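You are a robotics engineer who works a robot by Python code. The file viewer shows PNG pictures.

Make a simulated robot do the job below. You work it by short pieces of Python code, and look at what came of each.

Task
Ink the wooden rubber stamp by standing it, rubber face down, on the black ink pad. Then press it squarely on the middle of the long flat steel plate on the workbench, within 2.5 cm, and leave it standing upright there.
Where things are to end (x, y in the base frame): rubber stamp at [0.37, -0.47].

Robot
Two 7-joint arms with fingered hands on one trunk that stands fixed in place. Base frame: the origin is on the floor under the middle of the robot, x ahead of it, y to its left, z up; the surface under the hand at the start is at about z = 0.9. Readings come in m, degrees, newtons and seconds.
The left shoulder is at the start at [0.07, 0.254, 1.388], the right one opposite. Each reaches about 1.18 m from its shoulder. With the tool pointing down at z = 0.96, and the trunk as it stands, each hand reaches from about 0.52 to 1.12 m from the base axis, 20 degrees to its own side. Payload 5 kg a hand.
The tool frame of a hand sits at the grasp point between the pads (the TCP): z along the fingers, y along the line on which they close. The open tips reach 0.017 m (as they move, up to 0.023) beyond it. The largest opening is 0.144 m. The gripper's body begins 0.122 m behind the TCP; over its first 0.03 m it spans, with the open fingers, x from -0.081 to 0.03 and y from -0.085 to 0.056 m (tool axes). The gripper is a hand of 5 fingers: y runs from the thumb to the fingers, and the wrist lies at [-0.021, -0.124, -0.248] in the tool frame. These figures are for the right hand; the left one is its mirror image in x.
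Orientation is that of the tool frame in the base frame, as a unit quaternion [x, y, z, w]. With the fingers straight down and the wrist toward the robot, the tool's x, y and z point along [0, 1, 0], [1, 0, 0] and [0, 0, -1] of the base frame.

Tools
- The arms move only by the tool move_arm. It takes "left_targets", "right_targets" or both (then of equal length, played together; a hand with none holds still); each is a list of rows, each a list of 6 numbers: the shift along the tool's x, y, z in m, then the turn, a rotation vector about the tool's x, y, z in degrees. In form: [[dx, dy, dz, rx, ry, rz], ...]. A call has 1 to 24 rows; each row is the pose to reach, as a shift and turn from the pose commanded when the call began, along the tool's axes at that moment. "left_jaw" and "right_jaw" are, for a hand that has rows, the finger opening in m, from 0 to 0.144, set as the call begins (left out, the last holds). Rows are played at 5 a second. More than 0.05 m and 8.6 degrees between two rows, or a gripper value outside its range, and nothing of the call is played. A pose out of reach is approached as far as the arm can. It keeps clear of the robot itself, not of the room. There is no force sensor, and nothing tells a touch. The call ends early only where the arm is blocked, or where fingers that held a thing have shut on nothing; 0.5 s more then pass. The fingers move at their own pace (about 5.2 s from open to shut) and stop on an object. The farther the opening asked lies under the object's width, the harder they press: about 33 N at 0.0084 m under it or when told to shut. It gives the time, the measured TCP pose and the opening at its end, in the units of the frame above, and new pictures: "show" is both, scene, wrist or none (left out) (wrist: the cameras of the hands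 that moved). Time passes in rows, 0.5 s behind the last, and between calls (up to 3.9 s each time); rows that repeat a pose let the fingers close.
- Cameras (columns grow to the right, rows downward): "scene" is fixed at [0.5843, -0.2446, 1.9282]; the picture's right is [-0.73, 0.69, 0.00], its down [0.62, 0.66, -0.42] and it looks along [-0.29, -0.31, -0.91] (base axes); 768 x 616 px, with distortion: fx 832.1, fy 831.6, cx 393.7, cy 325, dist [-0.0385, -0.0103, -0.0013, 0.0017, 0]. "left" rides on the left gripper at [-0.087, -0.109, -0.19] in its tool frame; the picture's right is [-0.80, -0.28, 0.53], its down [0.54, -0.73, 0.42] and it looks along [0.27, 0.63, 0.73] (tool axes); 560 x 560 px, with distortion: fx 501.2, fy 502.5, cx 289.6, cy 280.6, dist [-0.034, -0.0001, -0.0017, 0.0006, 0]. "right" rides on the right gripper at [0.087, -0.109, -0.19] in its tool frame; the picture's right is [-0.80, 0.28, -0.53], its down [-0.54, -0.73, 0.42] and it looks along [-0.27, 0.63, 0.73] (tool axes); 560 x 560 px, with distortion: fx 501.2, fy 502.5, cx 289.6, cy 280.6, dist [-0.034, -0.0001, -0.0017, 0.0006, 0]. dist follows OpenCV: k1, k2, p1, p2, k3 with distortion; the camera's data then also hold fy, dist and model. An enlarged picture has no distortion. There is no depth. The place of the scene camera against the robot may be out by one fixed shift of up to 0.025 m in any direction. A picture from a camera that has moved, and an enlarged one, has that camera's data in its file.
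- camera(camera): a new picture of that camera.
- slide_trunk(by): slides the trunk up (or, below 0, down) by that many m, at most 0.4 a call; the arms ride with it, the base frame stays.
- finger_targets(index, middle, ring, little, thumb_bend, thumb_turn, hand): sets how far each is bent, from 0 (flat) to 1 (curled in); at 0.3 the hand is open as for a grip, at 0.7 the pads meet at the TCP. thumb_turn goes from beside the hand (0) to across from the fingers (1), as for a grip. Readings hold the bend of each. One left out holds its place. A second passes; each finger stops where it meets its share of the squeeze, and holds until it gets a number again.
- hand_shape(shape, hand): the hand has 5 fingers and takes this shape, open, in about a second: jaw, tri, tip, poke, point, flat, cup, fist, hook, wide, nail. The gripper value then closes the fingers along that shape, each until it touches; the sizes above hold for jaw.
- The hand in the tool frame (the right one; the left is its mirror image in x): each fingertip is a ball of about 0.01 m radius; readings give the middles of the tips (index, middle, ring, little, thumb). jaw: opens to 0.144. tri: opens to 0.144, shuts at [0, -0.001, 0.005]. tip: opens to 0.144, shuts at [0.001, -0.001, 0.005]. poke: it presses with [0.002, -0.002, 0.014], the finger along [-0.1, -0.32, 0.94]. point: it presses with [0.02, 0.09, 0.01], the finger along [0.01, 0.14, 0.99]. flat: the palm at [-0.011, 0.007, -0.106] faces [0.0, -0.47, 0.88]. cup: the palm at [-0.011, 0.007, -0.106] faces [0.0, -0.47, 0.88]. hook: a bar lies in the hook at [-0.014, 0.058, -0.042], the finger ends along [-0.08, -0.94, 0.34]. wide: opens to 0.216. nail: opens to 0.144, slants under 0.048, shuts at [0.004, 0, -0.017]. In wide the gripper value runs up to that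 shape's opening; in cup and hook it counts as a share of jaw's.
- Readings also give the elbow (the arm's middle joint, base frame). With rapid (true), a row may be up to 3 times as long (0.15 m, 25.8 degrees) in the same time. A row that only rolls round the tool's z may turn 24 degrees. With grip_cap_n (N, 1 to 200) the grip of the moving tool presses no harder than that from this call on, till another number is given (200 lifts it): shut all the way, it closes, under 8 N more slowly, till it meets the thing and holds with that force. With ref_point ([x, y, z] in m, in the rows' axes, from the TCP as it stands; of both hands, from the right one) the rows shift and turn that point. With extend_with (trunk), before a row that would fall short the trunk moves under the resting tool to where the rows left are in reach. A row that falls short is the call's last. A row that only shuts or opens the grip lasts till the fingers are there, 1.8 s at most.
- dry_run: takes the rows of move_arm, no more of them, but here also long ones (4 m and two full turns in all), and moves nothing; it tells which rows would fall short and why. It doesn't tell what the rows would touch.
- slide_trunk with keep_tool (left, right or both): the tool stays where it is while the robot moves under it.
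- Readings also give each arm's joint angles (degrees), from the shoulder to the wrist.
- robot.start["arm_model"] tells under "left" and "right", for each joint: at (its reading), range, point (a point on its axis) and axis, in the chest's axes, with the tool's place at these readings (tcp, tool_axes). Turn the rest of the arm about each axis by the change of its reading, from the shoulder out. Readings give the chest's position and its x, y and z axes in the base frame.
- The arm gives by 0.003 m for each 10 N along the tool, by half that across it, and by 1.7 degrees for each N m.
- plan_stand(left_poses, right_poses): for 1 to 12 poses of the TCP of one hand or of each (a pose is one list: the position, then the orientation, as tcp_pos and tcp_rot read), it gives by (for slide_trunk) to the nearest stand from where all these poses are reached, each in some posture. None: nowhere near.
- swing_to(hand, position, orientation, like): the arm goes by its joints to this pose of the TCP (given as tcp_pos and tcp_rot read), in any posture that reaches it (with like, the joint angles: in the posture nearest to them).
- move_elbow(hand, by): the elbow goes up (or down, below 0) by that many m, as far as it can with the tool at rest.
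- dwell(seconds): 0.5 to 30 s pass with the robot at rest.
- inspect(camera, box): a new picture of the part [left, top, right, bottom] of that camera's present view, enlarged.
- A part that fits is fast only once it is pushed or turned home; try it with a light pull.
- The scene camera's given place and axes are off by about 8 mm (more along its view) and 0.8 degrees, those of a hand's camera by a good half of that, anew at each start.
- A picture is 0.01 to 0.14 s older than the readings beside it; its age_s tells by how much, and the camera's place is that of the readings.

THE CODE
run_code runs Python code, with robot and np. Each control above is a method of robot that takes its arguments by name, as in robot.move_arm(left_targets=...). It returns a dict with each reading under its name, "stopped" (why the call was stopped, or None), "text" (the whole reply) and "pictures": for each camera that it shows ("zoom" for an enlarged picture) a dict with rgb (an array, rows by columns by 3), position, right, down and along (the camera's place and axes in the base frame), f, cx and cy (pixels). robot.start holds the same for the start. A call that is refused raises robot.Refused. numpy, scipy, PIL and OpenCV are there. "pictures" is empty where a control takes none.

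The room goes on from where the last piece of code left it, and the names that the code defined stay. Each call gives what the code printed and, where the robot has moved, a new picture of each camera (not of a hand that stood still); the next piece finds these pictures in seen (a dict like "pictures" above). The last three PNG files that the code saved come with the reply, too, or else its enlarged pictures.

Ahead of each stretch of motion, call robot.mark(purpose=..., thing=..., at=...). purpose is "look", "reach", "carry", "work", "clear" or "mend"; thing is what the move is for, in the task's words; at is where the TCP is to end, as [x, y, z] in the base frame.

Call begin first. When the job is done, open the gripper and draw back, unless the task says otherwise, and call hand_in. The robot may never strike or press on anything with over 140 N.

Request:
begin()

```text
The code runs in /workdir/runs/start0.
time: 0.0
left_tcp_pos: [0.8193, -0.1204, 1.1706]
left_tcp_rot: [0.707, 0.708, 0.0, -0.001]
left_grip_width: 0.1436
left_shape: jaw
left_bend: [0.3, 0.3, 0.3, 0.3, 0.3, 0.97]
left_fingertips: [[-0.0083, 0.0809, 0.0057], [0.0163, 0.0819, 0.006], [0.0394, 0.0832, 0.0005], [0.0605, 0.0798, -0.0257], [-0.0001, -0.0827, 0.0029]]
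left_joint angles: [61.6, -2.0, -45.5, 85.1, 16.3, -103.4, 47.3]
left_elbow: [0.4925, 0.2135, 1.1884]
right_tcp_pos: [0.5409, -0.6471, 1.1421]
right_tcp_rot: [0.707, 0.707, -0.001, -0.001]
right_grip_width: 0.1438
right_shape: jaw
right_bend: [0.3, 0.3, 0.3, 0.3, 0.3, 0.97]
right_fingertips: [[0.0086, 0.081, 0.005], [-0.0164, 0.0817, 0.0065], [-0.0385, 0.0825, 0.0005], [-0.0603, 0.0801, -0.0263], [0.0003, -0.0832, 0.0032]]
right_joint angles: [-19.4, 61.9, 43.0, 116.7, 68.8, -82.4, 6.3]
right_elbow: [0.0277, -0.6758, 1.195]
trunk travel left (down, up): [-0.485, 0.455]
chest position: [0.006, -0.0043, 1.388]
chest axes: [[1.0, 0.0004, -0.0048], [-0.0004, 1.0, 0.0033], [0.0048, -0.0033, 1.0]]
at 0 s; pictures: scene, right, left
```

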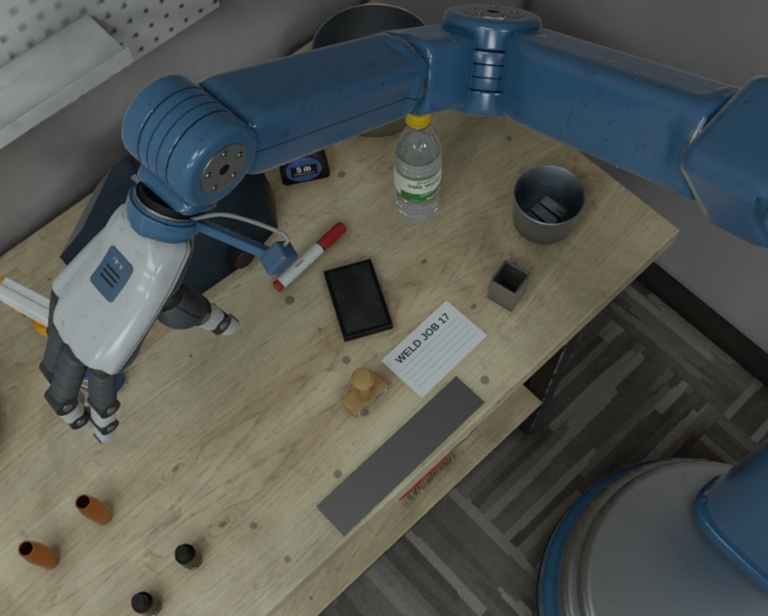

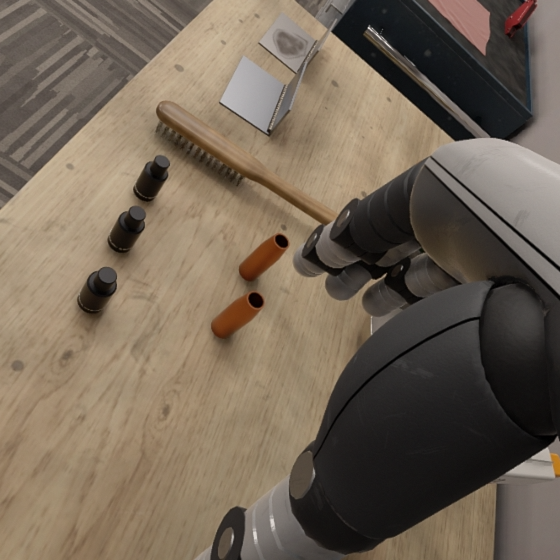

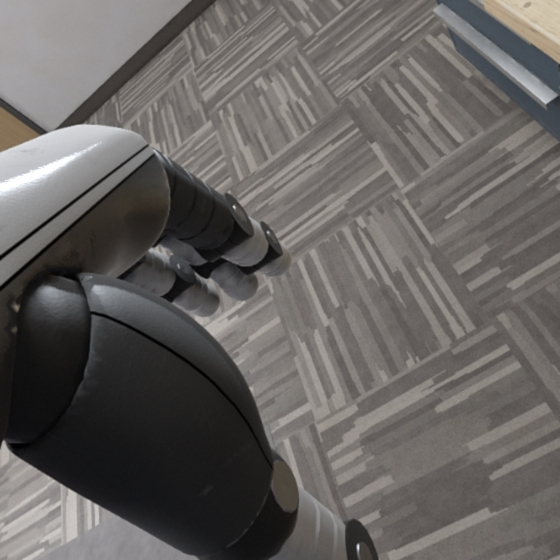

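```python
from PIL import Image
print(robot.start.keys())
print(robot.start["arm_model"])
for k,p in robot.start['pictures'].items():
    print(k,{a:b for a,b in p.items() if a!='rgb'})
z1=robot.inspect(camera='scene',box=[315,345,425,435])
z2=robot.inspect(camera='scene',box=[300,245,420,355])
z3=robot.inspect(camera='scene',box=[290,330,530,550])
for i,z in enumerate([z1,z2,z3]):
    p=z['pictures']['zoom']; print({a:b for a,b in p.items() if a!='rgb'},p['rgb'].shape)
    Image.fromarray(p['rgb']).save(f'z{i}.png')
```

```text
dict_keys(['stopped', 'text', 'time', 'left_tcp_pos', 'left_tcp_rot', 'left_grip_width', 'left_shape', 'left_bend', 'left_fingertips', 'left_joint angles', 'left_elbow', 'right_tcp_pos', 'right_tcp_rot', 'right_grip_width', 'right_shape', 'right_bend', 'right_fingertips', 'right_joint angles', 'right_elbow', 'trunk travel left (down, up)', 'chest position', 'chest axes', 'pictures', 'arm_model'])
{'left': {'at': [61.58, -2.0, -45.51, 85.13, 16.31, -103.44, 47.3], 'range': [[-66.0, 170.0], [-23.0, 147.0], [-147.0, 147.0], [2.0, 144.0], [-164.0, 164.0], [-115.0, 115.0], [-172.0, 172.0]], 'point': [[0.0634, 0.1763, 0.0002], [0.0634, 0.2584, -0.0001], [0.1871, 0.2533, -0.0663], [0.4866, 0.2163, -0.1985], [0.5694, 0.1188, -0.1354], [0.6818, -0.0901, 0.0379], [0.7152, -0.0904, -0.0058]], 'axis': [[0.0, -1.0, 0.0033], [0.4718, 0.0029, 0.8817], [-0.8812, 0.0364, 0.4714], [-0.3581, -0.7024, -0.6152], [-0.3824, 0.7114, -0.5897], [-0.5828, -0.6809, -0.4435], [-0.6085, 0.004, 0.7935]], 'slides': [False, False, False, False, False, False, False], 'tcp': [0.8082, -0.1127, -0.2092], 'tool_axes': [[-0.0005, 1.0, -0.0055], [1.0, 0.0006, 0.0084], [0.0084, -0.0055, -0.9999]]}, 'right': {'at': [-19.39, 61.92, 43.02, 116.72, 68.77, -82.38, 6.28], 'range': [[-66.0, 170.0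], [-23.0, 147.0], [-147.0, 147.0], [2.0, 144.0], [-164.0, 164.0], [-115.0, 115.0], [-172.0, 172.0]], 'point': [[0.0634, -0.167, 0.0013], [0.0634, -0.2491, 0.0016], [0.0417, -0.3732, -0.0604], [0.0224, -0.6739, -0.1935], [0.1509, -0.6913, -0.1339], [0.4042, -0.6586, 0.0111], [0.4377, -0.6589, -0.0325]], 'axis': [[0.0, -1.0, 0.0033], [-0.9449, 0.0011, 0.3275], [-0.1542, -0.8838, -0.4418], [-0.4334, -0.3413, 0.8341], [0.8624, 0.1114, 0.4938], [0.0868, -0.9936, 0.0726], [0.6086, -0.0048, -0.7935]], 'slides': [False, False, False, False, False, False, False], 'tcp': [0.5306, -0.6388, -0.2362], 'tool_axes': [[0.0, 1.0, -0.0061], [1.0, 0.0001, 0.0085], [0.0085, -0.0061, -0.9999]]}}
scene {'position': array([ 0.5843, -0.2446,  1.9282]), 'right': array([-0.7264,  0.6872,  0.    ]), 'down': array([ 0.6227,  0.6583, -0.4229]), 'along': array([-0.2907, -0.3072, -0.9062]), 'f': 832.1, 'cx': 393.7, 'cy': 325.0, 'fy': 831.6, 'dist': array([-0.0385, -0.0103, -0.0013,  0.0017,  0.    ]), 'model': 'radial', 'age_s': 0.028}
right {'position': array([ 0.4347, -0.5587,  1.3315]), 'right': array([ 0.2864, -0.7963,  0.5328]), 'down': array([-0.7255, -0.5435, -0.4223]), 'along': array([ 0.6258, -0.2657, -0.7334]), 'f': 501.2, 'cx': 289.6, 'cy': 280.6, 'fy': 502.5, 'dist': array([-0.034 , -0.0001, -0.0017,  0.0006,  0.    ]), 'model': 'radial', 'age_s': 0.018}
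left {'position': array([ 0.7124, -0.2089,  1.3607]), 'right': array([-0.2844, -0.7962, -0.534 ]), 'down': array([-0.7278,  0.5419, -0.4203]), 'along': array([ 0.624 ,  0.2691, -0.7336]), 'f': 501.2, 'cx': 289.6, 'cy': 280.6, 'fy': 502.5, 'dist': array([-0.034 , -0.0001, -0.0017,  0.0006,  0.    ]), 'model': 'radial', 'age_s': 0.017}
{'position': array([ 0.5843, -0.2446,  1.9282]), 'right': array([-0.7264,  0.6872,  0.    ]), 'down': array([ 0.6227,  0.6583, -0.4229]), 'along': array([-0.2907, -0.3072, -0.9062]), 'f': 5666.2, 'cx': 545.7, 'cy': -136.6, 'age_s': 0.028} (614, 768, 3)
{'position': array([ 0.5843, -0.2446,  1.9282]), 'right': array([-0.7264,  0.6872,  0.    ]), 'down': array([ 0.6227,  0.6583, -0.4229]), 'along': array([-0.2907, -0.3072, -0.9062]), 'f': 4640.0, 'cx': 572.1, 'cy': 446.5, 'age_s': 0.028} (614, 768, 3)
{'position': array([ 0.5843, -0.2446,  1.9282]), 'right': array([-0.7264,  0.6872,  0.    ]), 'down': array([ 0.6227,  0.6583, -0.4229]), 'along': array([-0.2907, -0.3072, -0.9062]), 'f': 2310.9, 'cx': 338.9, 'cy': -14.1, 'age_s': 0.028} (614, 768, 3)
at 0 s; pictures: z0.png, z1.png, z2.png
```

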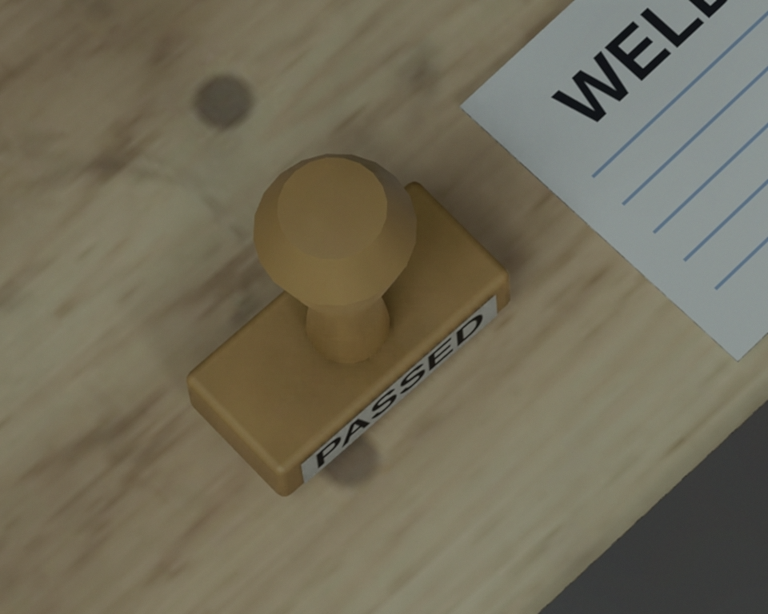

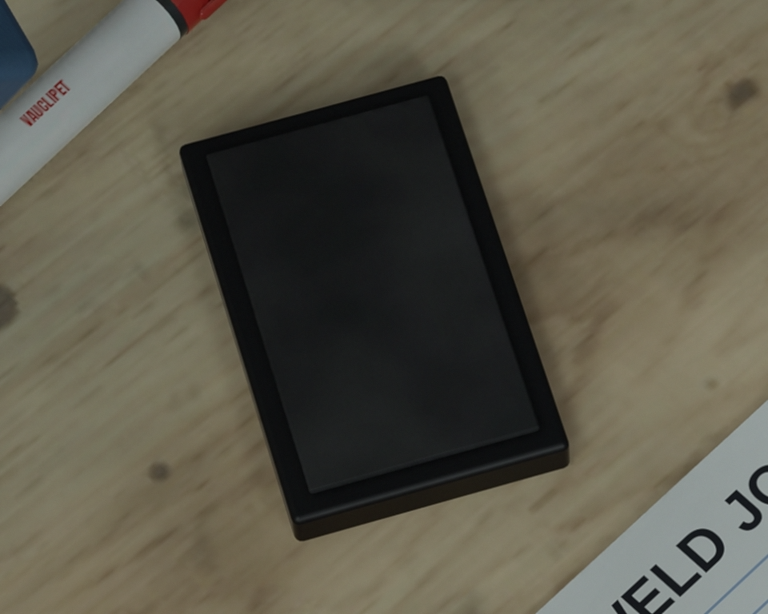

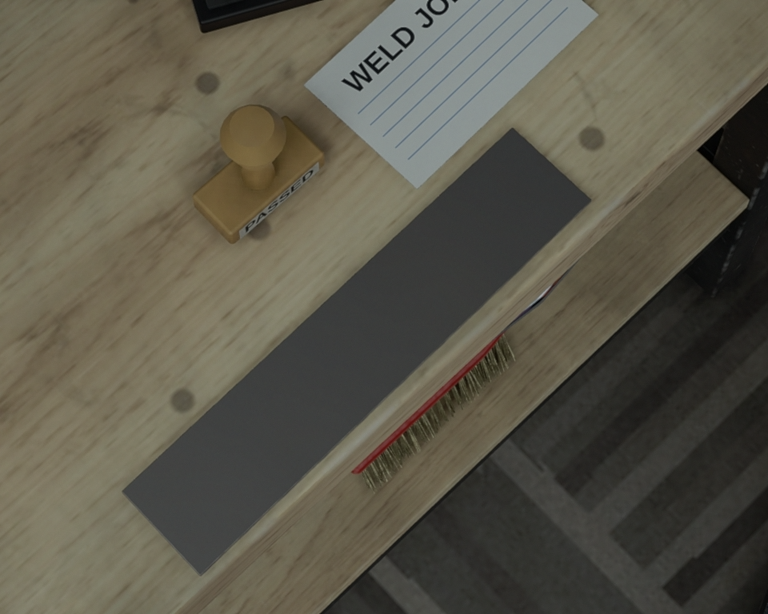

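```python
import cv2
from scipy.spatial.transform import Rotation as R
def ray(p,u,v):
    if 'dist' in p:
        K=np.array([[p['f'],0,p['cx']],[0,p.get('fy',p['f']),p['cy']],[0,0,1]])
        x,y=cv2.undistortPoints(np.array([[[u,v]]],float),K,np.array(p['dist'])).ravel()
    else:
        x,y=(u-p['cx'])/p['f'],(v-p['cy'])/p['f']
    d=np.array(p['right'])*x+np.array(p['down'])*y+np.array(p['along'])
    return np.array(p['position']),d/np.linalg.norm(d)
def onz(p,u,v,z):
    o,d=ray(p,u,v); return o+d*(z-o[2])/d[2]
def proj(p,X):
    d=np.array(X)-p['position']; c=np.array([d@p['right'],d@p['down'],d@p['along']])
    K=np.array([[p['f'],0,p['cx']],[0,p.get('fy',p['f']),p['cy']],[0,0,1]])
    return cv2.projectPoints(c[None],np.zeros(3),np.zeros(3),K,np.array(p.get('dist',np.zeros(5))))[0].ravel()
def tri(rs):
    A=np.zeros((3,3));b=np.zeros(3)
    for o,d in rs:
        M=np.eye(3)-np.outer(d,d);A+=M;b+=M@o
    X=np.linalg.solve(A,b)
    return X,[np.linalg.norm(np.cross(X-o,d)) for o,d in rs]
np.set_printoptions(precision=4,suppress=True)
S=robot.start['pictures']['scene'];W0=robot.start['pictures']['right']
Z1,Z2,Z3=[z['pictures']['zoom'] for z in (z1,z2,z3)]
print('nozzle tops',tri([ray(S,83,502),ray(W0,256,300)]),tri([ray(S,25,548),ray(W0,281.5,241)]))
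print('cap tops',tri([ray(S,183,551),ray(W0,107,274)]),tri([ray(S,140,600),ray(W0,137,212)]))
print('spot',tri([ray(S,257,526),ray(W0,17,365)]))
pl=[onz(Z3,*q,0.903) for q in [(123,491),(513,128),(591,200),(202,574)]]
print('plate',np.array(pl),np.mean(pl,0))
pd=[onz(Z2,*q,0.915) for q in [(180,148),(445,75),(569,445),(296,522)]]
print('pad',np.array(pd),np.mean(pd,0))
pd=[onz(Z2,*q,0.915) for q in [(206,156),(429,96),(539,429),(310,492)]]
print('pad in',np.array(pd),np.mean(pd,0))
st=[onz(Z1,*q,0.92) for q in [(187,378),(415,180),(511,276),(283,477)]]
print('stamp',np.array(st),np.mean(st,0))
for z in (0.95,0.96,0.97,0.98): print(onz(Z1,332,208,z))
for n,q in dict(bottle=(418,208),cup=(545,225),tube=(505,300),marker=(310,257),tape=(305,170),helmet=(265,240),edge=(678,231),nozzle=(105,518),bk=(190,560)).items(): print(n,onz(S,*q,0.9))
Image.fromarray(S['rgb']).resize((1536,1232),Image.LANCZOS).save('s.png')
Image.fromarray(W0['rgb']).resize((1120,1120),Image.LANCZOS).save('w.png')
```

```text
nozzle tops (array([ 0.6986, -0.66  ,  0.9691]), [np.float64(0.006289992870796469), np.float64(0.00628999287079631)]) (array([ 0.7785, -0.6606,  0.9692]), [np.float64(0.005300984110734714), np.float64(0.005300984110734738)])
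cap tops (array([ 0.6503, -0.54  ,  0.9487]), [np.float64(0.006343991399975279), np.float64(0.006343991399975386)]) (array([ 0.7197, -0.5297,  0.9506]), [np.float64(0.006589335422298082), np.float64(0.006589335422298082)])
spot (array([ 0.5695, -0.5206,  0.8826]), [np.float64(0.007715606982011304), np.float64(0.007715606982011428)])
plate [[ 0.4953 -0.4782  0.903 ]
 [ 0.2465 -0.481   0.903 ]
 [ 0.2457 -0.4303  0.903 ]
 [ 0.4941 -0.427   0.903 ]] [ 0.3704 -0.4541  0.903 ]
pad [[ 0.2738 -0.7145  0.915 ]
 [ 0.2119 -0.6845  0.915 ]
 [ 0.2595 -0.5889  0.915 ]
 [ 0.3209 -0.619   0.915 ]] [ 0.2665 -0.6517  0.915 ]
pad in [[ 0.2706 -0.7083  0.915 ]
 [ 0.2188 -0.6828  0.915 ]
 [ 0.2619 -0.5969  0.915 ]
 [ 0.3132 -0.6225  0.915 ]] [ 0.2661 -0.6527  0.915 ]
stamp [[ 0.3835 -0.5551  0.92  ]
 [ 0.325  -0.555   0.92  ]
 [ 0.3251 -0.5281  0.92  ]
 [ 0.3835 -0.5282  0.92  ]] [ 0.3543 -0.5416  0.92  ]
[ 0.3477 -0.5522  0.95  ]
[ 0.3501 -0.5491  0.96  ]
[ 0.3525 -0.5459  0.97  ]
[ 0.3549 -0.5428  0.98  ]
bottle [ 0.0991 -0.7058  0.9   ]
cup [-0.0141 -0.5588  0.9   ]
tube [ 0.1164 -0.5151  0.9   ]
marker [ 0.2676 -0.7522  0.9   ]
tape [ 0.175  -0.8704  0.9   ]
helmet [ 0.2961 -0.8178  0.9   ]
edge [-0.1467 -0.4198  0.9   ]
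nozzle [ 0.6966 -0.6472  0.9   ]
bk [ 0.6504 -0.5343  0.9   ]
at 0 s; pictures: s.png, w.png
```

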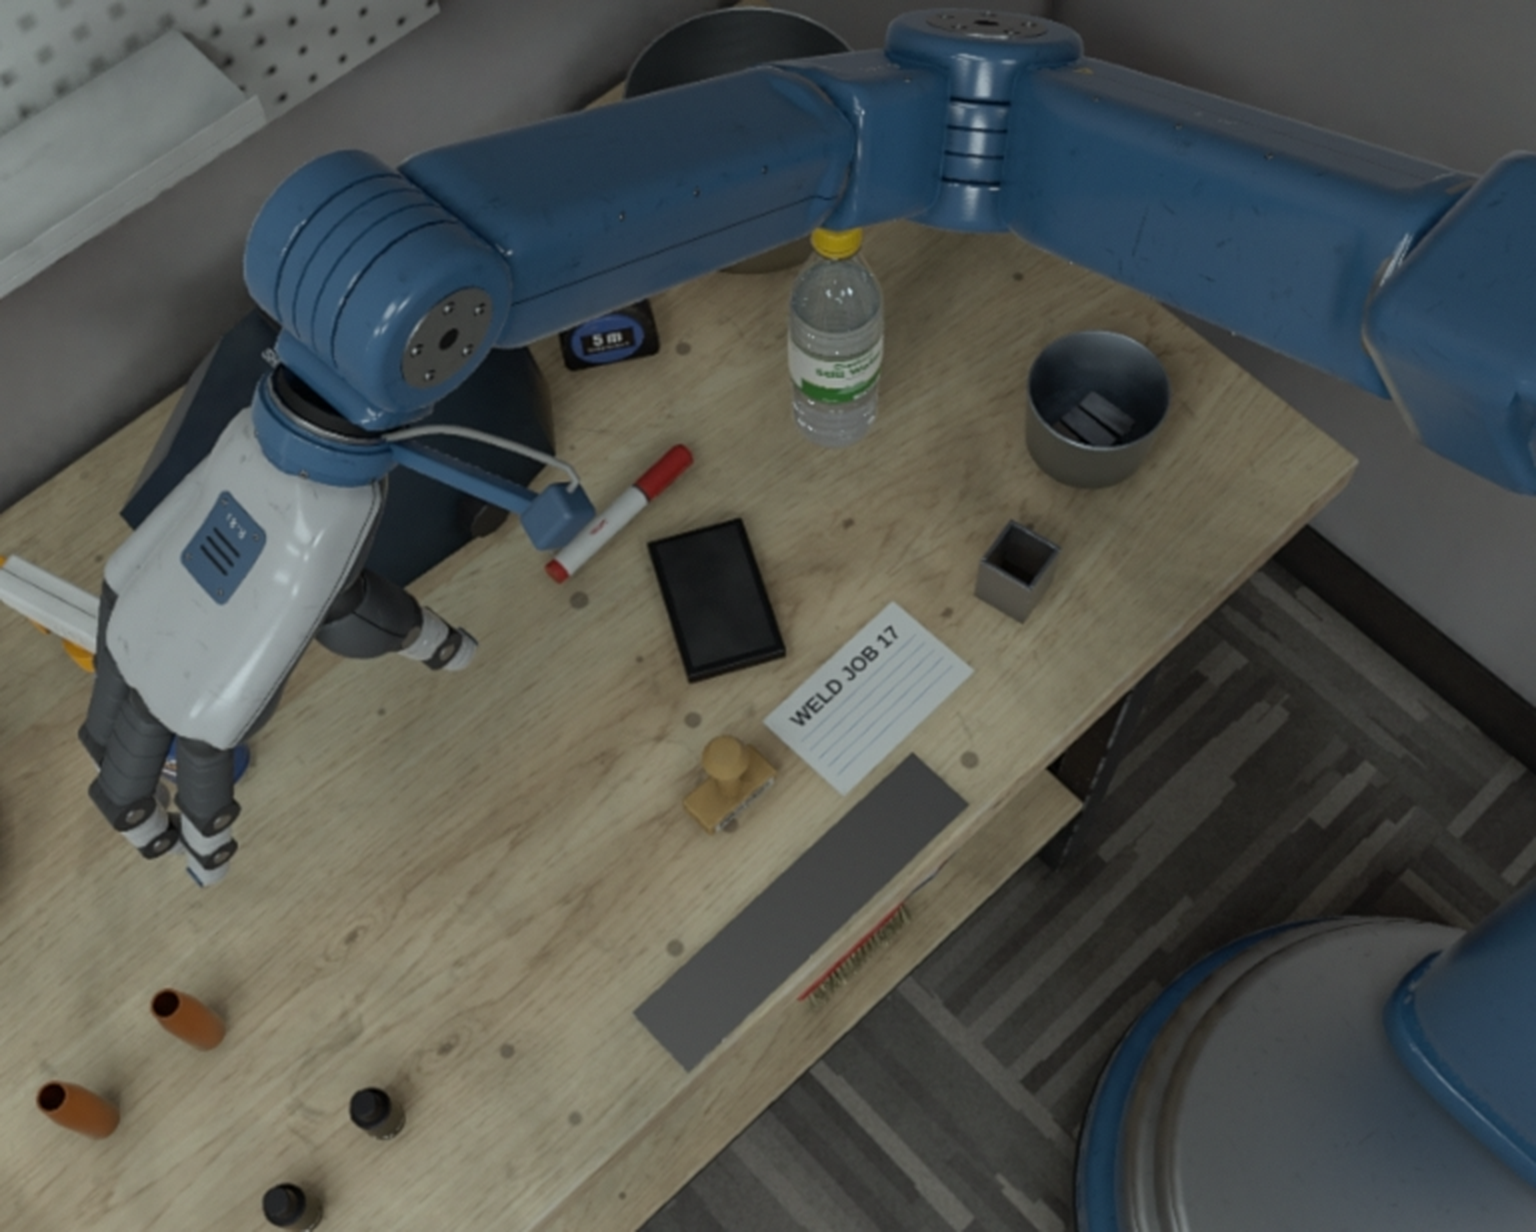

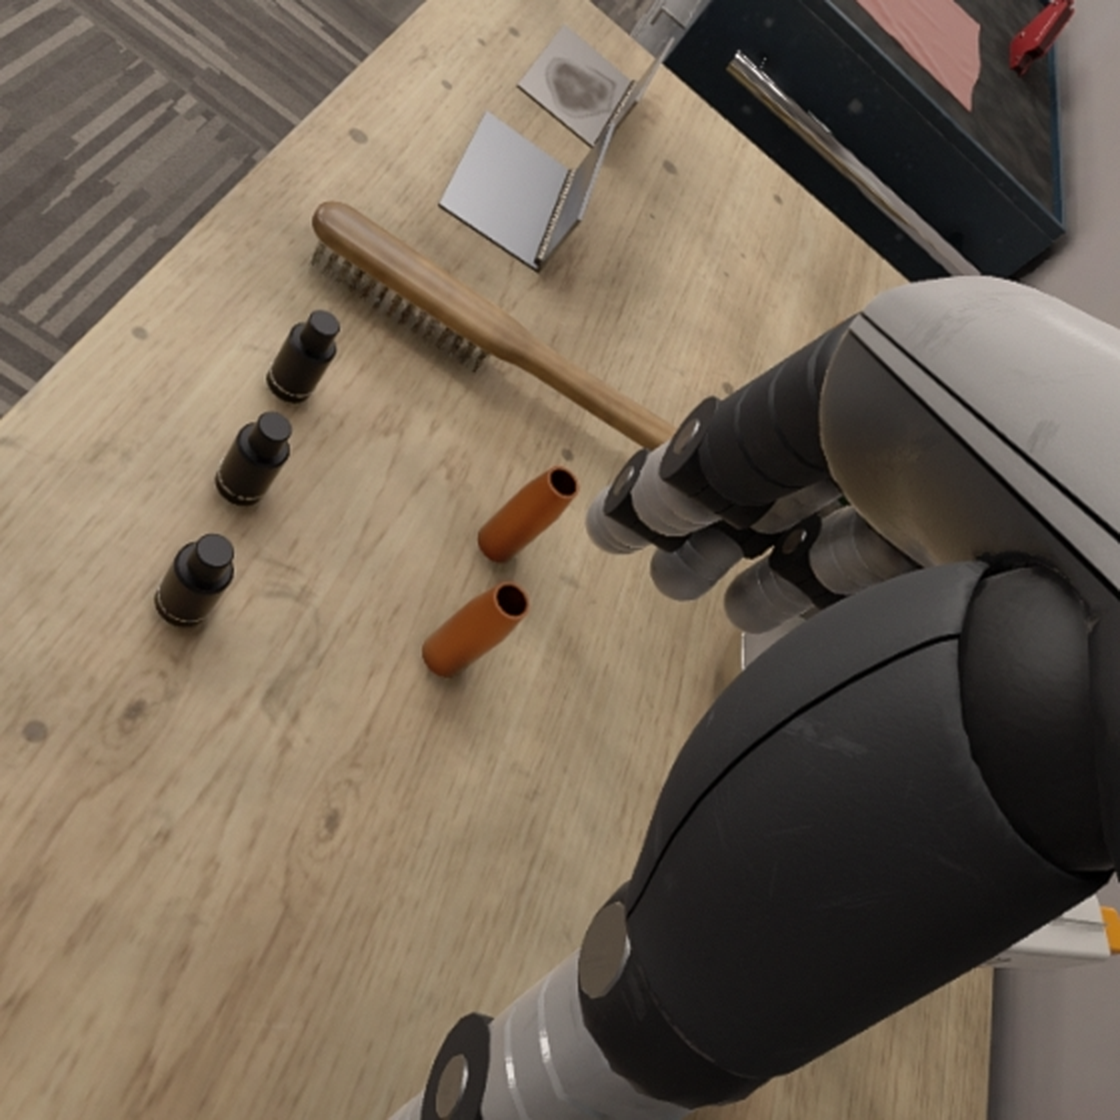

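```python
for z in (1.05,1.08,1.1,1.12,1.14): print('bottle top',onz(S,419,117,z))
print('bottle base',onz(S,418,202,0.9))
for z in (0.97,1.0,1.03): print('cup top',onz(S,549,194,z))
print('cup base',onz(S,543,215,0.9))
def Rdown(yaw):
    return R.from_euler('z',yaw,degrees=True)*R.from_matrix(np.array([[0,1,0],[1,0,0],[0,0,-1.]]).T)
cur_p=np.array(robot.start['right_tcp_pos']);cur_R=R.from_quat(robot.start['right_tcp_rot'])
def rel(p,Rr,p0=None,R0=None):
    p0=cur_p if p0 is None else p0;R0=cur_R if R0 is None else R0
    return list(map(float,np.r_[R0.inv().apply(np.array(p)-p0),(R0.inv()*Rr).as_rotvec(degrees=True)]))
for y0,y1 in [(-90,-27),(0,-110),(-45,18),(-110,-50)]:
    rows=[rel([0.354,-0.557,1.05],Rdown(y0)),rel([0.354,-0.557,0.97],Rdown(y0)),rel([0.266,-0.668,1.0],Rdown(y1)),rel([0.37,-0.47,0.975],Rdown(y0))]
    r=robot.dry_run(right_targets=rows);print(y0,y1,{k:v for k,v in r.items() if k!='pictures'})
```

```text
bottle top [ 0.0699 -0.7398  1.05  ]
bottle top [ 0.0875 -0.7229  1.08  ]
bottle top [ 0.0992 -0.7116  1.1   ]
bottle top [ 0.1109 -0.7003  1.12  ]
bottle top [ 0.1227 -0.689   1.14  ]
bottle base [ 0.0919 -0.7133  0.9   ]
cup top [-0.0144 -0.5672  0.97  ]
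cup top [ 0.0044 -0.5571  1.    ]
cup top [ 0.0231 -0.547   1.03  ]
cup base [-0.0246 -0.5723  0.9   ]
-90 -27 {'stopped': None, 'text': 'right hand would fall short: row 1, 2, 3, 4 (row 1: joint 4 at its end (1 is at the shoulder); short by 0.056 m and 21.0 degrees; the last pose is in reach with the trunk moved by 0.05 m; with extend_with the robot looks for a place from which the rows are in reach)\nright fingertips at the last pose, as now bent (base frame): [[0.379, -0.549, 0.971], [0.354, -0.55, 0.969], [0.331, -0.551, 0.975], [0.309, -0.548, 1.001], [0.37, -0.385, 0.972]]', 'right hand would fall short': 'row 1, 2, 3, 4 (row 1: joint 4 at its end (1 is at the shoulder); short by 0.056 m and 21.0 degrees; the last pose is in reach with the trunk moved by 0.05 m; with extend_with the robot looks for a place from which the rows are in reach)', 'right fingertips at the last pose, as now bent (base frame)': [[0.379, -0.549, 0.971], [0.354, -0.55, 0.969], [0.331, -0.551, 0.975], [0.309, -0.548, 1.001], [0.37, -0.385, 0.972]]}
0 -110 {'stopped': None, 'text': 'right hand would fall short: row 3, 4 (row 3: joint 4 at its end (1 is at the shoulder); short by 0.077 m and 60.0 degrees; the last pose is in reach with the trunk moved by 0.05 m; with extend_with the robot looks for a place from which the rows are in reach)\nright fingertips at the last pose, as now bent (base frame): [[0.451, -0.459, 0.971], [0.452, -0.484, 0.97], [0.453, -0.507, 0.976], [0.45, -0.529, 1.002], [0.287, -0.468, 0.972]]', 'right hand would fall short': 'row 3, 4 (row 3: joint 4 at its end (1 is at the shoulder); short by 0.077 m and 60.0 degrees; the last pose is in reach with the trunk moved by 0.05 m; with extend_with the robot looks for a place from which the rows are in reach)', 'right fingertips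 at the last pose, as now bent (base frame)': [[0.451, -0.459, 0.971], [0.452, -0.484, 0.97], [0.453, -0.507, 0.976], [0.45, -0.529, 1.002], [0.287, -0.468, 0.972]]}
-45 18 {'stopped': None, 'text': 'right hand would fall short: row 1, 2, 3, 4 (row 1: joint 4 at its end (1 is at the shoulder); short by 0.048 m and 10.0 degrees; the last pose is in reach with the trunk moved by 0.1 m; with extend_with the robot looks for a place from which the rows are in reach)\nright fingertips at the last pose, as now bent (base frame): [[0.433, -0.519, 0.971], [0.416, -0.538, 0.97], [0.401, -0.555, 0.976], [0.383, -0.568, 1.002], [0.311, -0.41, 0.972]]', 'right hand would fall short': 'row 1, 2, 3, 4 (row 1: joint 4 at its end (1 is at the shoulder); short by 0.048 m and 10.0 degrees; the last pose is in reach with the trunk moved by 0.1 m; with extend_with the robot looks for a place from which the rows are in reach)', 'right fingertips at the last pose, as now bent (base frame)': [[0.433, -0.519, 0.971], [0.416, -0.538, 0.97], [0.401, -0.555, 0.976], [0.383, -0.568, 1.002], [0.311, -0.41, 0.972]]}
-110 -50 {'stopped': None, 'text': 'right hand would fall short: row 1, 3, 4 (row 1: joint 1, 4, 6 at its end (1 is at the shoulder); short by 0.011 m and 6.0 degrees; another posture of the arm reaches the last pose; with extend_with the robot looks for a place from which the rows are in reach)\nright fingertips at the last pose, as now bent (base frame): [[0.35, -0.548, 0.97], [0.327, -0.54, 0.969], [0.305, -0.533, 0.975], [0.285, -0.523, 1.001], [0.398, -0.39, 0.973]]', 'right hand would fall short': 'row 1, 3, 4 (row 1: joint 1, 4, 6 at its end (1 is at the shoulder); short by 0.011 m and 6.0 degrees; another posture of the arm reaches the last pose; with extend_with the robot looks for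 a place from which the rows are in reach)', 'right fingertips at the last pose, as now bent (base frame)': [[0.35, -0.548, 0.97], [0.327, -0.54, 0.969], [0.305, -0.533, 0.975], [0.285, -0.523, 1.001], [0.398, -0.39, 0.973]]}
at 0 s; pictures: scene
```

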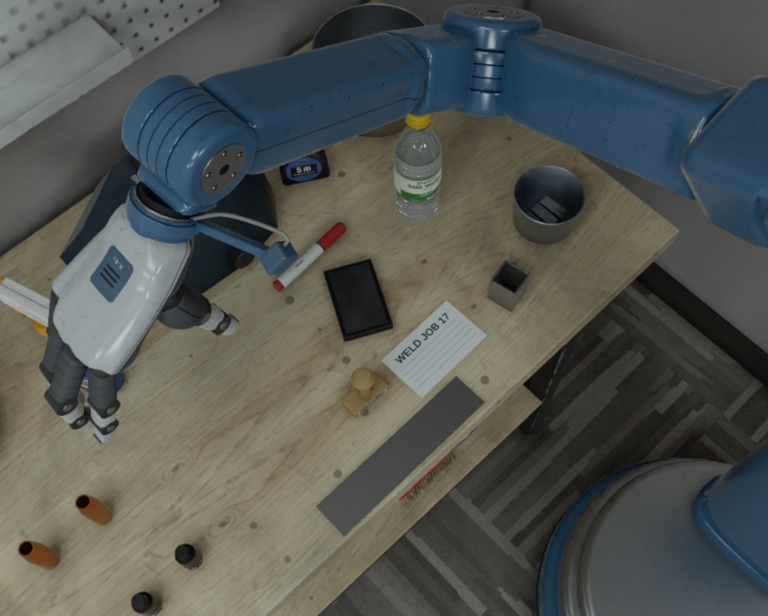

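```python
from scipy.optimize import least_squares
AM=robot.start['arm_model']['right']
C0=np.array(robot.start['chest position']);CA=np.array(robot.start['chest axes']).T
def fk(q,dz=0):
    Rr=R.identity();t=np.zeros(3);pts=[]
    for i in range(7):
        p=np.array(AM['point'][i]);a=np.array(AM['axis'][i]);a/=np.linalg.norm(a)
        pts.append(Rr.apply(p)+t)
        Ri=R.from_rotvec(a*np.radians(q[i]-AM['at'][i]))
        t=Rr.apply(p-Ri.apply(p))+t;Rr=Rr*Ri
    tcp=Rr.apply(AM['tcp'])+t
    Rt=R.from_matrix(CA)*Rr*R.from_matrix(np.array(AM['tool_axes']).T)
    w=lambda x:CA@x+C0+[0,0,dz]
    return w(tcp),Rt,np.array([w(p) for p in pts])
print(fk(AM['at'])[0],fk(AM['at'])[2])
lo,hi=np.array(AM['range']).T
def ik(p,Rr,q0,dz):
    def f(q):
        a,b,_=fk(q,dz);return np.r_[(a-p)*1000,(b*Rr.inv()).as_rotvec(degrees=True)*5,(q-q0)*0.05]
    s=least_squares(f,np.clip(q0,lo+2.1,hi-2.1),bounds=(lo+2,hi-2));return s.x,np.linalg.norm(s.fun[:6])
def segd(a,b,x):
    t=np.clip((x-a)@(b-a)/((b-a)@(b-a)),0,1);return np.linalg.norm(a+t*(b-a)-x)
bt=np.array([0.095,-0.73,1.1])
for dz in (0.15,0.3):
  for y0 in (-30,-60,-90):
    q=np.array(AM['at']);print('dz',dz,'yaw',y0)
    p0=cur_p+[0,0,dz];ya=0
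    for p,yb in [([0.354,-0.557,1.07],y0),([0.354,-0.557,0.97],y0),([0.266,-0.668,1.02],y0+63),([0.266,-0.668,0.985],y0+63),([0.37,-0.47,1.02],y0),([0.37,-0.47,0.975],y0),([0.37,-0.47,1.1],y0)]:
        p=np.array(p)
        for s in np.linspace(0,1,4)[1:]:
            q,e=ik(p0+(p-p0)*s,Rdown(ya+(yb-ya)*s),q,dz)
        p0,ya=p,yb;pts=fk(q,dz)[2]
        print(p,yb,q.round(0),round(e,1),pts[3].round(2),round(min(segd(pts[3],pts[5],bt),segd(pts[1],pts[3],bt)),3))
```

```text
[ 0.5357 -0.6421  1.1471] [[ 0.0695 -0.1713  1.3884]
 [ 0.0695 -0.2534  1.3885]
 [ 0.0476 -0.3773  1.3262]
 [ 0.0277 -0.6776  1.1922]
 [ 0.1565 -0.6951  1.2511]
 [ 0.4105 -0.6628  1.395 ]
 [ 0.4438 -0.6629  1.3512]]
dz 0.15 yaw -30
[ 0.354 -0.557  1.07 ] -30 [-40.  24.  38. 139.  27. -76.  25.] 0.0 [-0.18 -0.46  1.2 ] 0.293
[ 0.354 -0.557  0.97 ] -30 [-40.  19.  31. 130.  20. -64.  22.] 0.0 [-0.19 -0.42  1.18] 0.266
[ 0.266 -0.668  1.02 ] 33 [-55.  37.  52. 109.  92. -67. -64.] 0.0 [-0.21 -0.56  1.31] 0.176
[ 0.266 -0.668  0.985] 33 [-53.  36.  48. 107.  91. -65. -67.] 0.0 [-0.2  -0.55  1.3 ] 0.145
[ 0.37 -0.47  1.02] -30 [-27.  -1.  32. 141.  10. -80.   6.] 0.0 [-0.11 -0.26  1.11] 0.373
[ 0.37  -0.47   0.975] -30 [-28.  -3.  31. 136.   9. -73.   5.] 0.0 [-0.13 -0.24  1.11] 0.361
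[ 0.37 -0.47  1.1 ] -30 [-19.   7.  36. 142.  18. -95.   9.] 40.7 [-0.06 -0.33  1.09] 0.35
dz 0.15 yaw -60
[ 0.354 -0.557  1.07 ] -60 [-33.  25.  28. 142.   6. -94.  55.] 0.0 [-0.13 -0.46  1.17] 0.305
[ 0.354 -0.557  0.97 ] -60 [-35.  20.  22. 132.  -2. -81.  58.] 0.0 [-0.16 -0.43  1.17] 0.299
[ 0.266 -0.668  1.02 ] 3 [-64.  35.  51. 118.  76. -47. -28.] 0.1 [-0.25 -0.54  1.36] 0.178
[ 0.266 -0.668  0.985] 3 [-62.  34.  46. 115.  75. -44. -30.] 0.0 [-0.25 -0.54  1.34] 0.146
[ 0.37 -0.47  1.02] -60 [-22.  -6.  24. 141. -17. -88.  33.] 0.0 [-0.08 -0.22  1.09] 0.427
[ 0.37  -0.47   0.975] -60 [-24.  -7.  23. 136. -18. -81.  35.] 0.0 [-0.09 -0.21  1.1 ] 0.419
[ 0.37 -0.47  1.1 ] -60 [  -9.   -5.   27.  142.  -21. -103.   23.] 41.4 [ 0.03 -0.23  1.07] 0.439
dz 0.15 yaw -90
[ 0.354 -0.557  1.07 ] -90 [ -17.   12.   25.  138.  -18. -113.   61.] 0.1 [-0.03 -0.37  1.09] 0.348
[ 0.354 -0.557  0.97 ] -90 [-22.   8.  22. 129. -20. -99.  68.] 0.0 [-0.07 -0.33  1.1 ] 0.353
[ 0.266 -0.668  1.02 ] -27 [-61.  29.  48. 126.  43. -50.  18.] 0.1 [-0.26 -0.5   1.32] 0.202
[ 0.266 -0.668  0.985] -27 [-59.  28.  44. 123.  41. -47.  17.] 0.0 [-0.26 -0.5   1.31] 0.174
[ 0.37 -0.47  1.02] -90 [ -16.   -1.   16.  137.  -34. -107.   61.] 0.0 [-0.03 -0.25  1.08] 0.441
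[ 0.37  -0.47   0.975] -90 [ -19.   -2.   15.  132.  -33. -100.   65.] 0.0 [-0.05 -0.24  1.08] 0.44
[ 0.37 -0.47  1.1 ] -90 [  -6.   -6.   20.  142.  -42. -113.   45.] 8.8 [ 0.05 -0.22  1.07] 0.474
dz 0.3 yaw -30
[ 0.354 -0.557  1.07 ] -30 [-38.  16.  29. 125.  18. -59.  19.] 0.0 [-0.18 -0.4   1.32] 0.329
[ 0.354 -0.557  0.97 ] -30 [-35.  13.  25. 112.  14. -47.  17.] 0.0 [-0.17 -0.37  1.3 ] 0.282
[ 0.266 -0.668  1.02 ] 33 [-50.  40.  34.  95.  95. -53. -76.] 0.1 [-0.18 -0.57  1.45] 0.187
[ 0.266 -0.668  0.985] 33 [-47.  40.  30.  90.  95. -52. -80.] 0.0 [-0.17 -0.57  1.43] 0.156
[ 0.37 -0.47  1.02] -30 [-25. -12.  34. 123.   8. -59.  -6.] 0.0 [-0.1  -0.17  1.26] 0.381
[ 0.37  -0.47   0.975] -30 [-25. -12.  34. 117.   8. -53.  -7.] 0.0 [-0.1  -0.17  1.26] 0.363
[ 0.37 -0.47  1.1 ] -30 [-24. -11.  35. 133.   9. -70.  -5.] 0.0 [-0.1  -0.18  1.25] 0.422
dz 0.3 yaw -60
[ 0.354 -0.557  1.07 ] -60 [-33.  12.  23. 126.  -6. -74.  51.] 0.0 [-0.15 -0.37  1.29] 0.368
[ 0.354 -0.557  0.97 ] -60 [-31.  10.  20. 114. -11. -62.  54.] 0.0 [-0.14 -0.34  1.28] 0.335
[ 0.266 -0.668  1.02 ] 3 [-64.  47.  28. 103.  80. -21. -31.] 0.3 [-0.19 -0.61  1.53] 0.178
[ 0.266 -0.668  0.985] 3 [-60.  47.  23.  99.  82. -20. -36.] 0.0 [-0.18 -0.6   1.5 ] 0.146
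[ 0.37 -0.47  1.02] -60 [-21. -19.  32. 123. -20. -62.  27.] 0.0 [-0.06 -0.12  1.26] 0.44
[ 0.37  -0.47   0.975] -60 [-20. -19.  32. 117. -21. -57.  29.] 0.0 [-0.06 -0.12  1.26] 0.425
[ 0.37 -0.47  1.1 ] -60 [-19. -19.  31. 133. -20. -73.  23.] 0.0 [-0.05 -0.12  1.25] 0.476
dz 0.3 yaw -90
[ 0.354 -0.557  1.07 ] -90 [-25.  14.  17. 124. -17. -95.  78.] 0.0 [-0.09 -0.38  1.27] 0.379
[ 0.354 -0.557  0.97 ] -90 [-25.  12.  14. 111. -20. -84.  84.] 0.0 [-0.09 -0.36  1.26] 0.36
[ 0.266 -0.668  1.02 ] -27 [-64.  45.  24. 111.  17. -27.  51.] 0.1 [-0.21 -0.59  1.52] 0.202
[ 0.266 -0.668  0.985] -27 [-60.  44.  20. 106.  15. -26.  51.] 0.0 [-0.2  -0.58  1.49] 0.174
[ 0.37 -0.47  1.02] -90 [-23.   5.   9. 120. -29. -92.  81.] 0.0 [-0.08 -0.3   1.25] 0.44
[ 0.37  -0.47   0.975] -90 [-23.   4.   9. 114. -29. -87.  84.] 0.0 [-0.08 -0.29  1.25] 0.433
[ 0.37 -0.47  1.1 ] -90 [ -22.    6.   10.  129.  -28. -102.   75.] 0.0 [-0.07 -0.31  1.24] 0.448
at 0 s; pictures: none, as the robot has not moved
```

```python
print('wall',onz(S,640,283,0),onz(S,760,378,0))
robot.mark(purpose='reach',thing='wooden rubber stamp',at=[0.356,-0.556,1.04])
r=robot.slide_trunk(by=0.25,keep_tool='right');print(r['text'])
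r=robot.hand_shape(shape='tri',hand='right');print(r['text'])
cur_p=np.array(r['right_tcp_pos']);cur_R=R.from_quat(r['right_tcp_rot'])
from scipy.spatial.transform import Slerp
def ease(n): 
    s=np.arange(1,n+1)/n;return s*s*(3-2*s)
def line(p,Rr,n,p0=None,R0=None):
    p0=cur_p if p0 is None else np.array(p0);R0=cur_R if R0 is None else R0
    sl=Slerp([0,1],R.concatenate([R0,Rr]))
    return [(p0+(np.array(p)-p0)*s,sl(s)) for s in ease(n)]
def dry(poses):
    print(robot.dry_run(right_targets=[rel(*x) for x in poses])['text'])
def play(poses,**kw):
    global cur_p,cur_R
    r=robot.move_arm(right_targets=[rel(*x) for x in poses],**kw)
    cur_p,cur_R=np.array(poses[-1][0]),poses[-1][1]
    print('stopped',r['stopped'],'cmd',cur_p,cur_R.as_quat())
    print('\n'.join(l for l in r['text'].split('\n') if not l.startswith('left')))
    return r
YAW=-70
P1=line([0.356,-0.556,1.04],Rdown(YAW),14)
dry(P1)
```

```text
wall [-0.5872 -0.5424  0.    ] [-0.5979 -0.1629  0.    ]
time: 4.3
left_tcp_pos: [0.8193, -0.1209, 1.4198]
left_tcp_rot: [0.707, 0.708, 0.0, -0.001]
left_grip_width: 0.1436
left_shape: jaw
left_bend: [0.3, 0.3, 0.3, 0.3, 0.3, 0.97]
left_fingertips: [[-0.0083, 0.0809, 0.0057], [0.0163, 0.0819, 0.006], [0.0394, 0.0832, 0.0005], [0.0605, 0.0798, -0.0257], [-0.0001, -0.0827, 0.0029]]
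left_joint angles: [61.5, -2.0, -45.4, 85.2, 16.2, -103.6, 47.2]
left_elbow: [0.4944, 0.2113, 1.4355]
right_tcp_pos: [0.5407, -0.6474, 1.142]
right_tcp_rot: [0.707, 0.707, 0.0, -0.002]
right_grip_width: 0.1438
right_shape: jaw
right_bend: [0.3, 0.3, 0.3, 0.3, 0.3, 0.97]
right_fingertips: [[0.0086, 0.081, 0.005], [-0.0164, 0.0817, 0.0065], [-0.0385, 0.0825, 0.0005], [-0.0603, 0.0801, -0.0263], [0.0003, -0.0832, 0.0032]]
right_joint angles: [-23.0, 48.7, 26.3, 108.0, 55.1, -61.3, -3.0]
right_elbow: [-0.0158, -0.6137, 1.3535]
trunk travel left (down, up): [-0.735, 0.205]
chest position: [0.0071, -0.0053, 1.6373]
chest axes: [[1.0, 0.0, -0.0046], [0.0, 1.0, 0.0032], [0.0046, -0.0032, 1.0]]
time: 5.2
left_tcp_pos: [0.8192, -0.1209, 1.42]
left_tcp_rot: [0.707, 0.708, 0.0, -0.001]
left_grip_width: 0.1436
left_shape: jaw
left_bend: [0.3, 0.3, 0.3, 0.3, 0.3, 0.97]
left_fingertips: [[-0.0083, 0.0809, 0.0057], [0.0163, 0.0819, 0.006], [0.0394, 0.0832, 0.0005], [0.0605, 0.0798, -0.0257], [-0.0001, -0.0827, 0.0029]]
left_joint angles: [61.5, -2.0, -45.4, 85.2, 16.3, -103.6, 47.2]
left_elbow: [0.4944, 0.2113, 1.4355]
right_tcp_pos: [0.5405, -0.6473, 1.1424]
right_tcp_rot: [0.707, 0.707, 0.0, -0.002]
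right_grip_width: 0.1422
right_shape: tri
right_bend: [0.31, 0.3, 0.94, 0.94, 0.31, 0.97]
right_fingertips: [[0.0119, 0.0807, 0.0057], [-0.0123, 0.0816, 0.0063], [-0.0357, -0.0105, -0.0748], [-0.0524, -0.0133, -0.0818], [0.0003, -0.0832, 0.0032]]
right_joint angles: [-23.1, 48.7, 26.4, 108.1, 55.0, -61.3, -2.9]
right_elbow: [-0.0201, -0.6143, 1.3541]
trunk travel left (down, up): [-0.735, 0.205]
chest position: [0.0071, -0.0053, 1.6373]
chest axes: [[1.0, 0.0, -0.0046], [0.0, 1.0, 0.0032], [0.0046, -0.0032, 1.0]]
every row is in reach
right fingertips at the last pose, as now bent (base frame): [[0.395, -0.626, 1.035], [0.373, -0.636, 1.034], [0.318, -0.557, 1.115], [0.302, -0.56, 1.122], [0.328, -0.476, 1.037]]
at 5 s; pictures: scene, left
```

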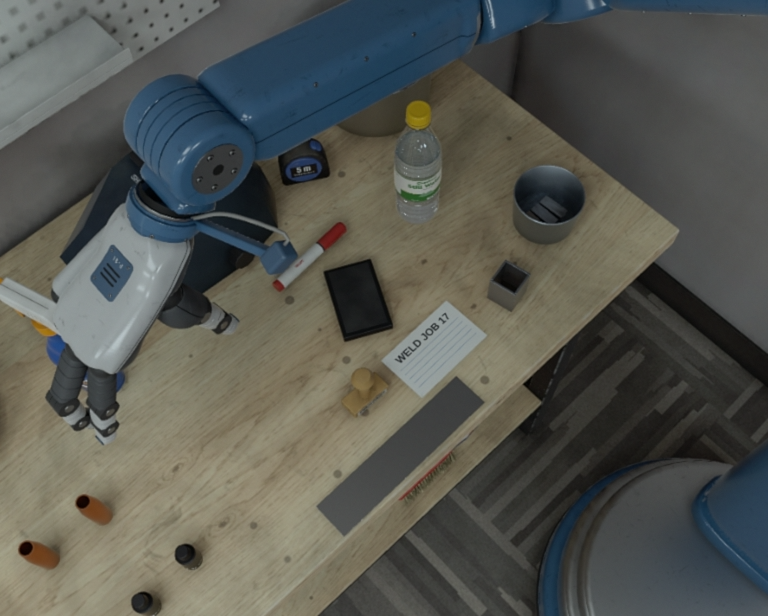

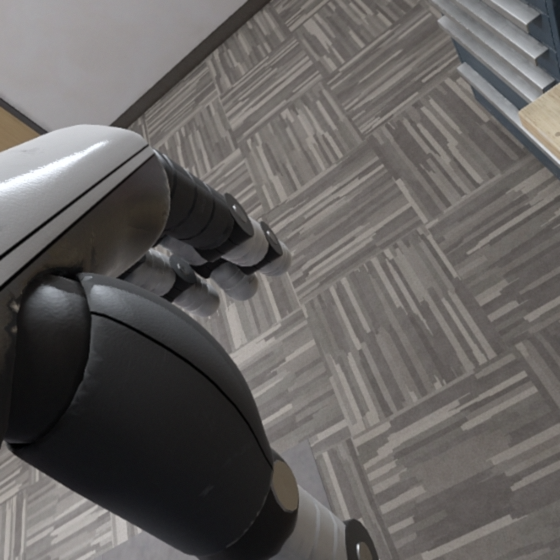

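```python
def zoom(cam,box,name=None):
    p=robot.inspect(camera=cam,box=box)['pictures']['zoom']
    if name: Image.fromarray(p['rgb']).save(name)
    return p
S1=seen['scene']
W1=robot.camera(camera='right')['pictures']['right']
ZA=zoom('scene',[0,380,300,616]);ZB=zoom('scene',[240,200,560,456]);ZP1=zoom('scene',[290,460,400,550]);ZP2=zoom('scene',[410,350,520,440]);ZF=zoom('scene',[30,280,260,460])
robot.mark(purpose='reach',thing='wooden rubber stamp',at=[0.356,-0.556,1.04])
r=play(P1,right_jaw=0.075)
```

```text
stopped None cmd [ 0.356 -0.556  1.04 ] [ 0.9848  0.1736 -0.     -0.    ]
time: 9.3
right_tcp_pos: [0.3561, -0.5526, 1.0408]
right_tcp_rot: [0.985, 0.175, 0.001, 0.001]
right_grip_width: 0.0755
right_shape: tri
right_bend: [0.49, 0.49, 0.95, 0.96, 0.49, 1.0]
right_fingertips: [[0.0125, 0.0472, 0.0061], [-0.0128, 0.0476, 0.0061], [-0.0358, -0.0101, -0.0789], [-0.0511, -0.0104, -0.0883], [-0.0005, -0.0496, 0.004]]
right_joint angles: [-31.3, 13.4, 20.9, 129.2, -10.5, -83.5, 61.3]
right_elbow: [-0.1368, -0.3741, 1.2352]
right joints allow a turn about the tool's z of: [70.0, -80.0]
trunk travel left (down, up): [-0.735, 0.205]
chest position: [0.0069, -0.0031, 1.637]
chest axes: [[1.0, 0.0, -0.0038], [0.0, 1.0, 0.002], [0.0038, -0.002, 1.0]]
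at 9 s; pictures: scene, right, 017_zoom.png, 018_zoom.png, 019_zoom.png
```

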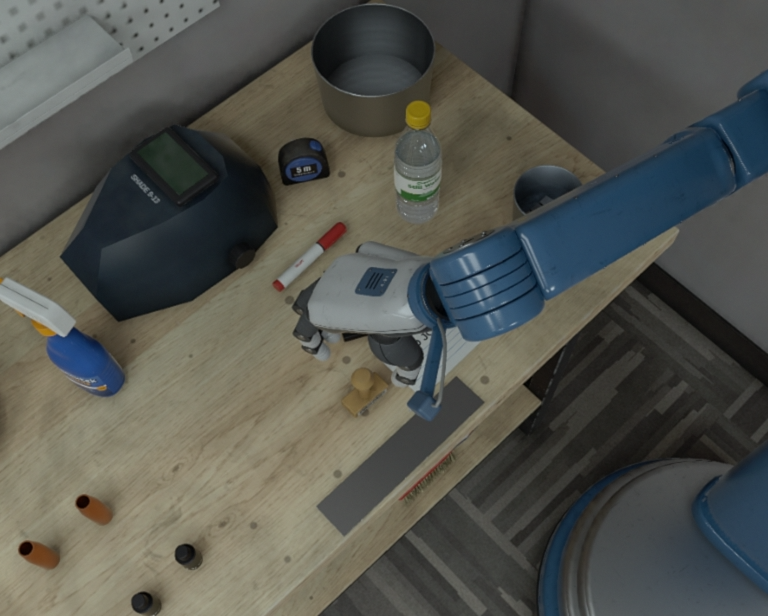

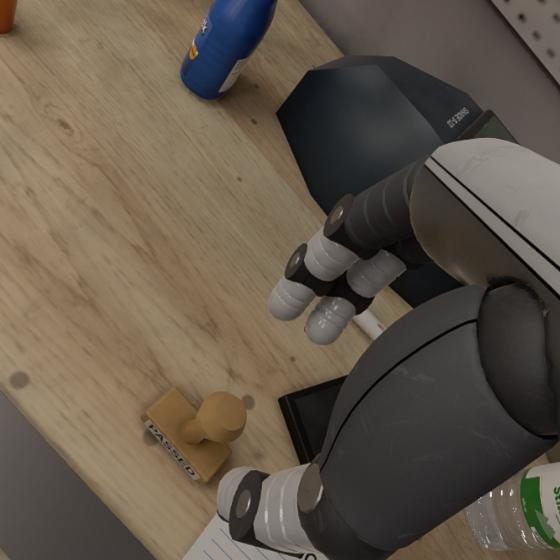

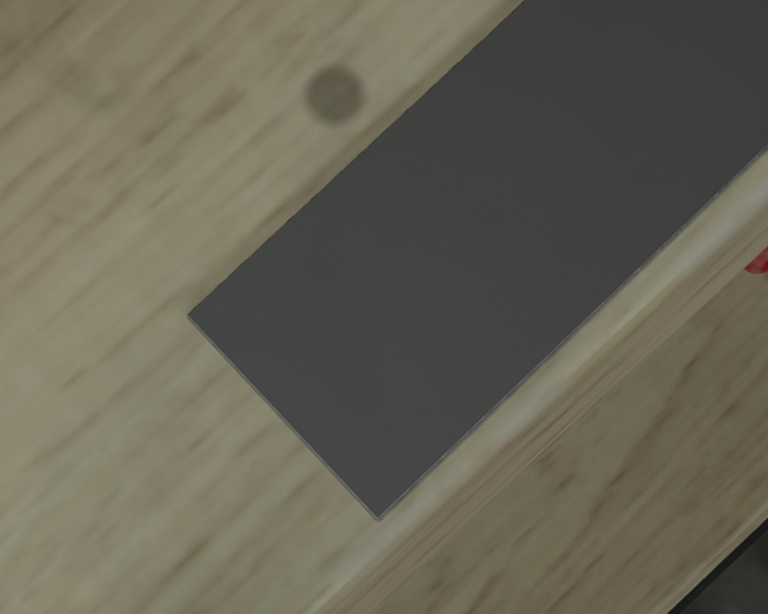

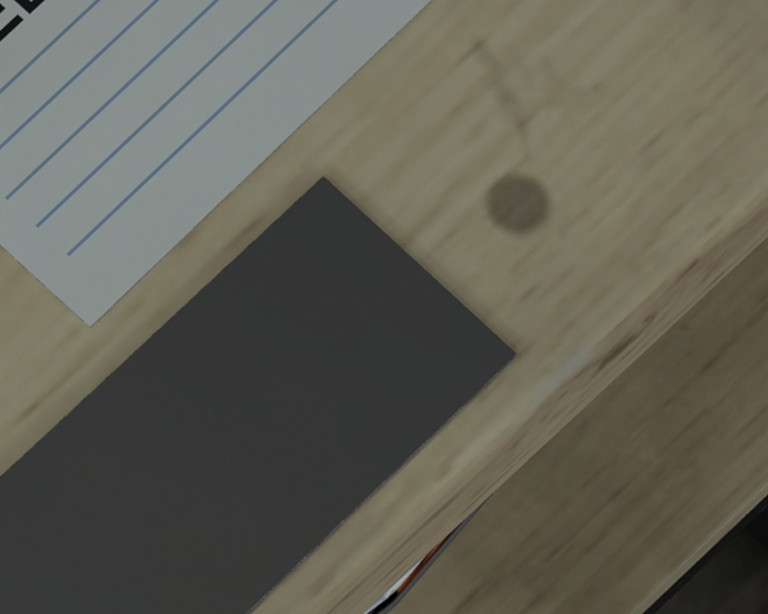

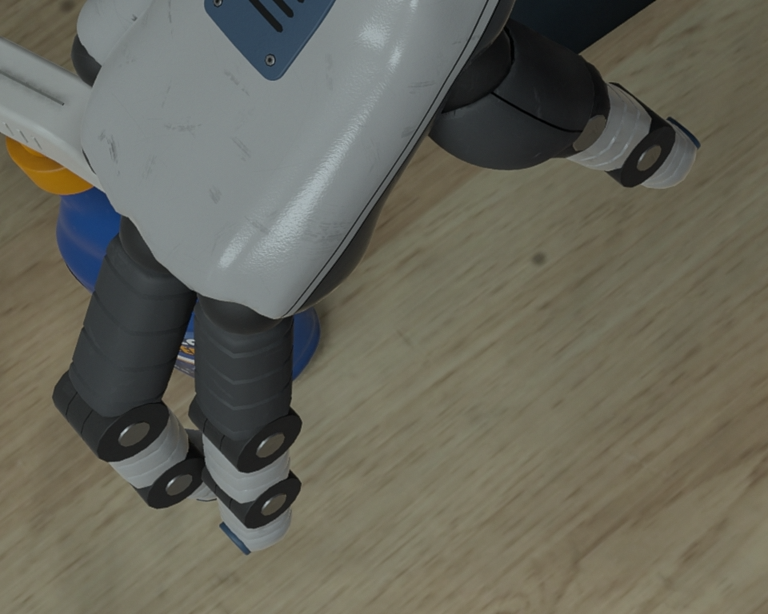

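```python
r2=r;S2=seen['scene'];W2=seen['right']
print({a:b for a,b in W2.items() if a!='rgb'})
WZ1=zoom('right',[130,365,310,545],'a.png')
WZ2=zoom('right',[240,220,400,380],'b.png')
SZ=zoom('scene',[285,295,445,425],'c.png')
print(WZ1['rgb'].shape,{a:b for a,b in WZ1.items() if a!='rgb'})
```

```text
{'position': array([ 0.4002, -0.4215,  1.2297]), 'right': array([-0.6519, -0.5389,  0.5335]), 'down': array([-0.7576,  0.494 , -0.4266]), 'along': array([-0.0337, -0.6823, -0.7304]), 'f': 501.2, 'cx': 289.6, 'cy': 280.6, 'fy': 502.5, 'dist': array([-0.034 , -0.0001, -0.0017,  0.0006,  0.    ]), 'model': 'radial', 'age_s': 0.041}
(560, 560, 3) {'position': array([ 0.4002, -0.4215,  1.2297]), 'right': array([-0.6519, -0.5389,  0.5335]), 'down': array([-0.7576,  0.494 , -0.4266]), 'along': array([-0.0337, -0.6823, -0.7304]), 'f': 1526.4, 'cx': 495.6, 'cy': -257.0, 'age_s': 0.041}
at 9 s; pictures: a.png, b.png, c.png
```

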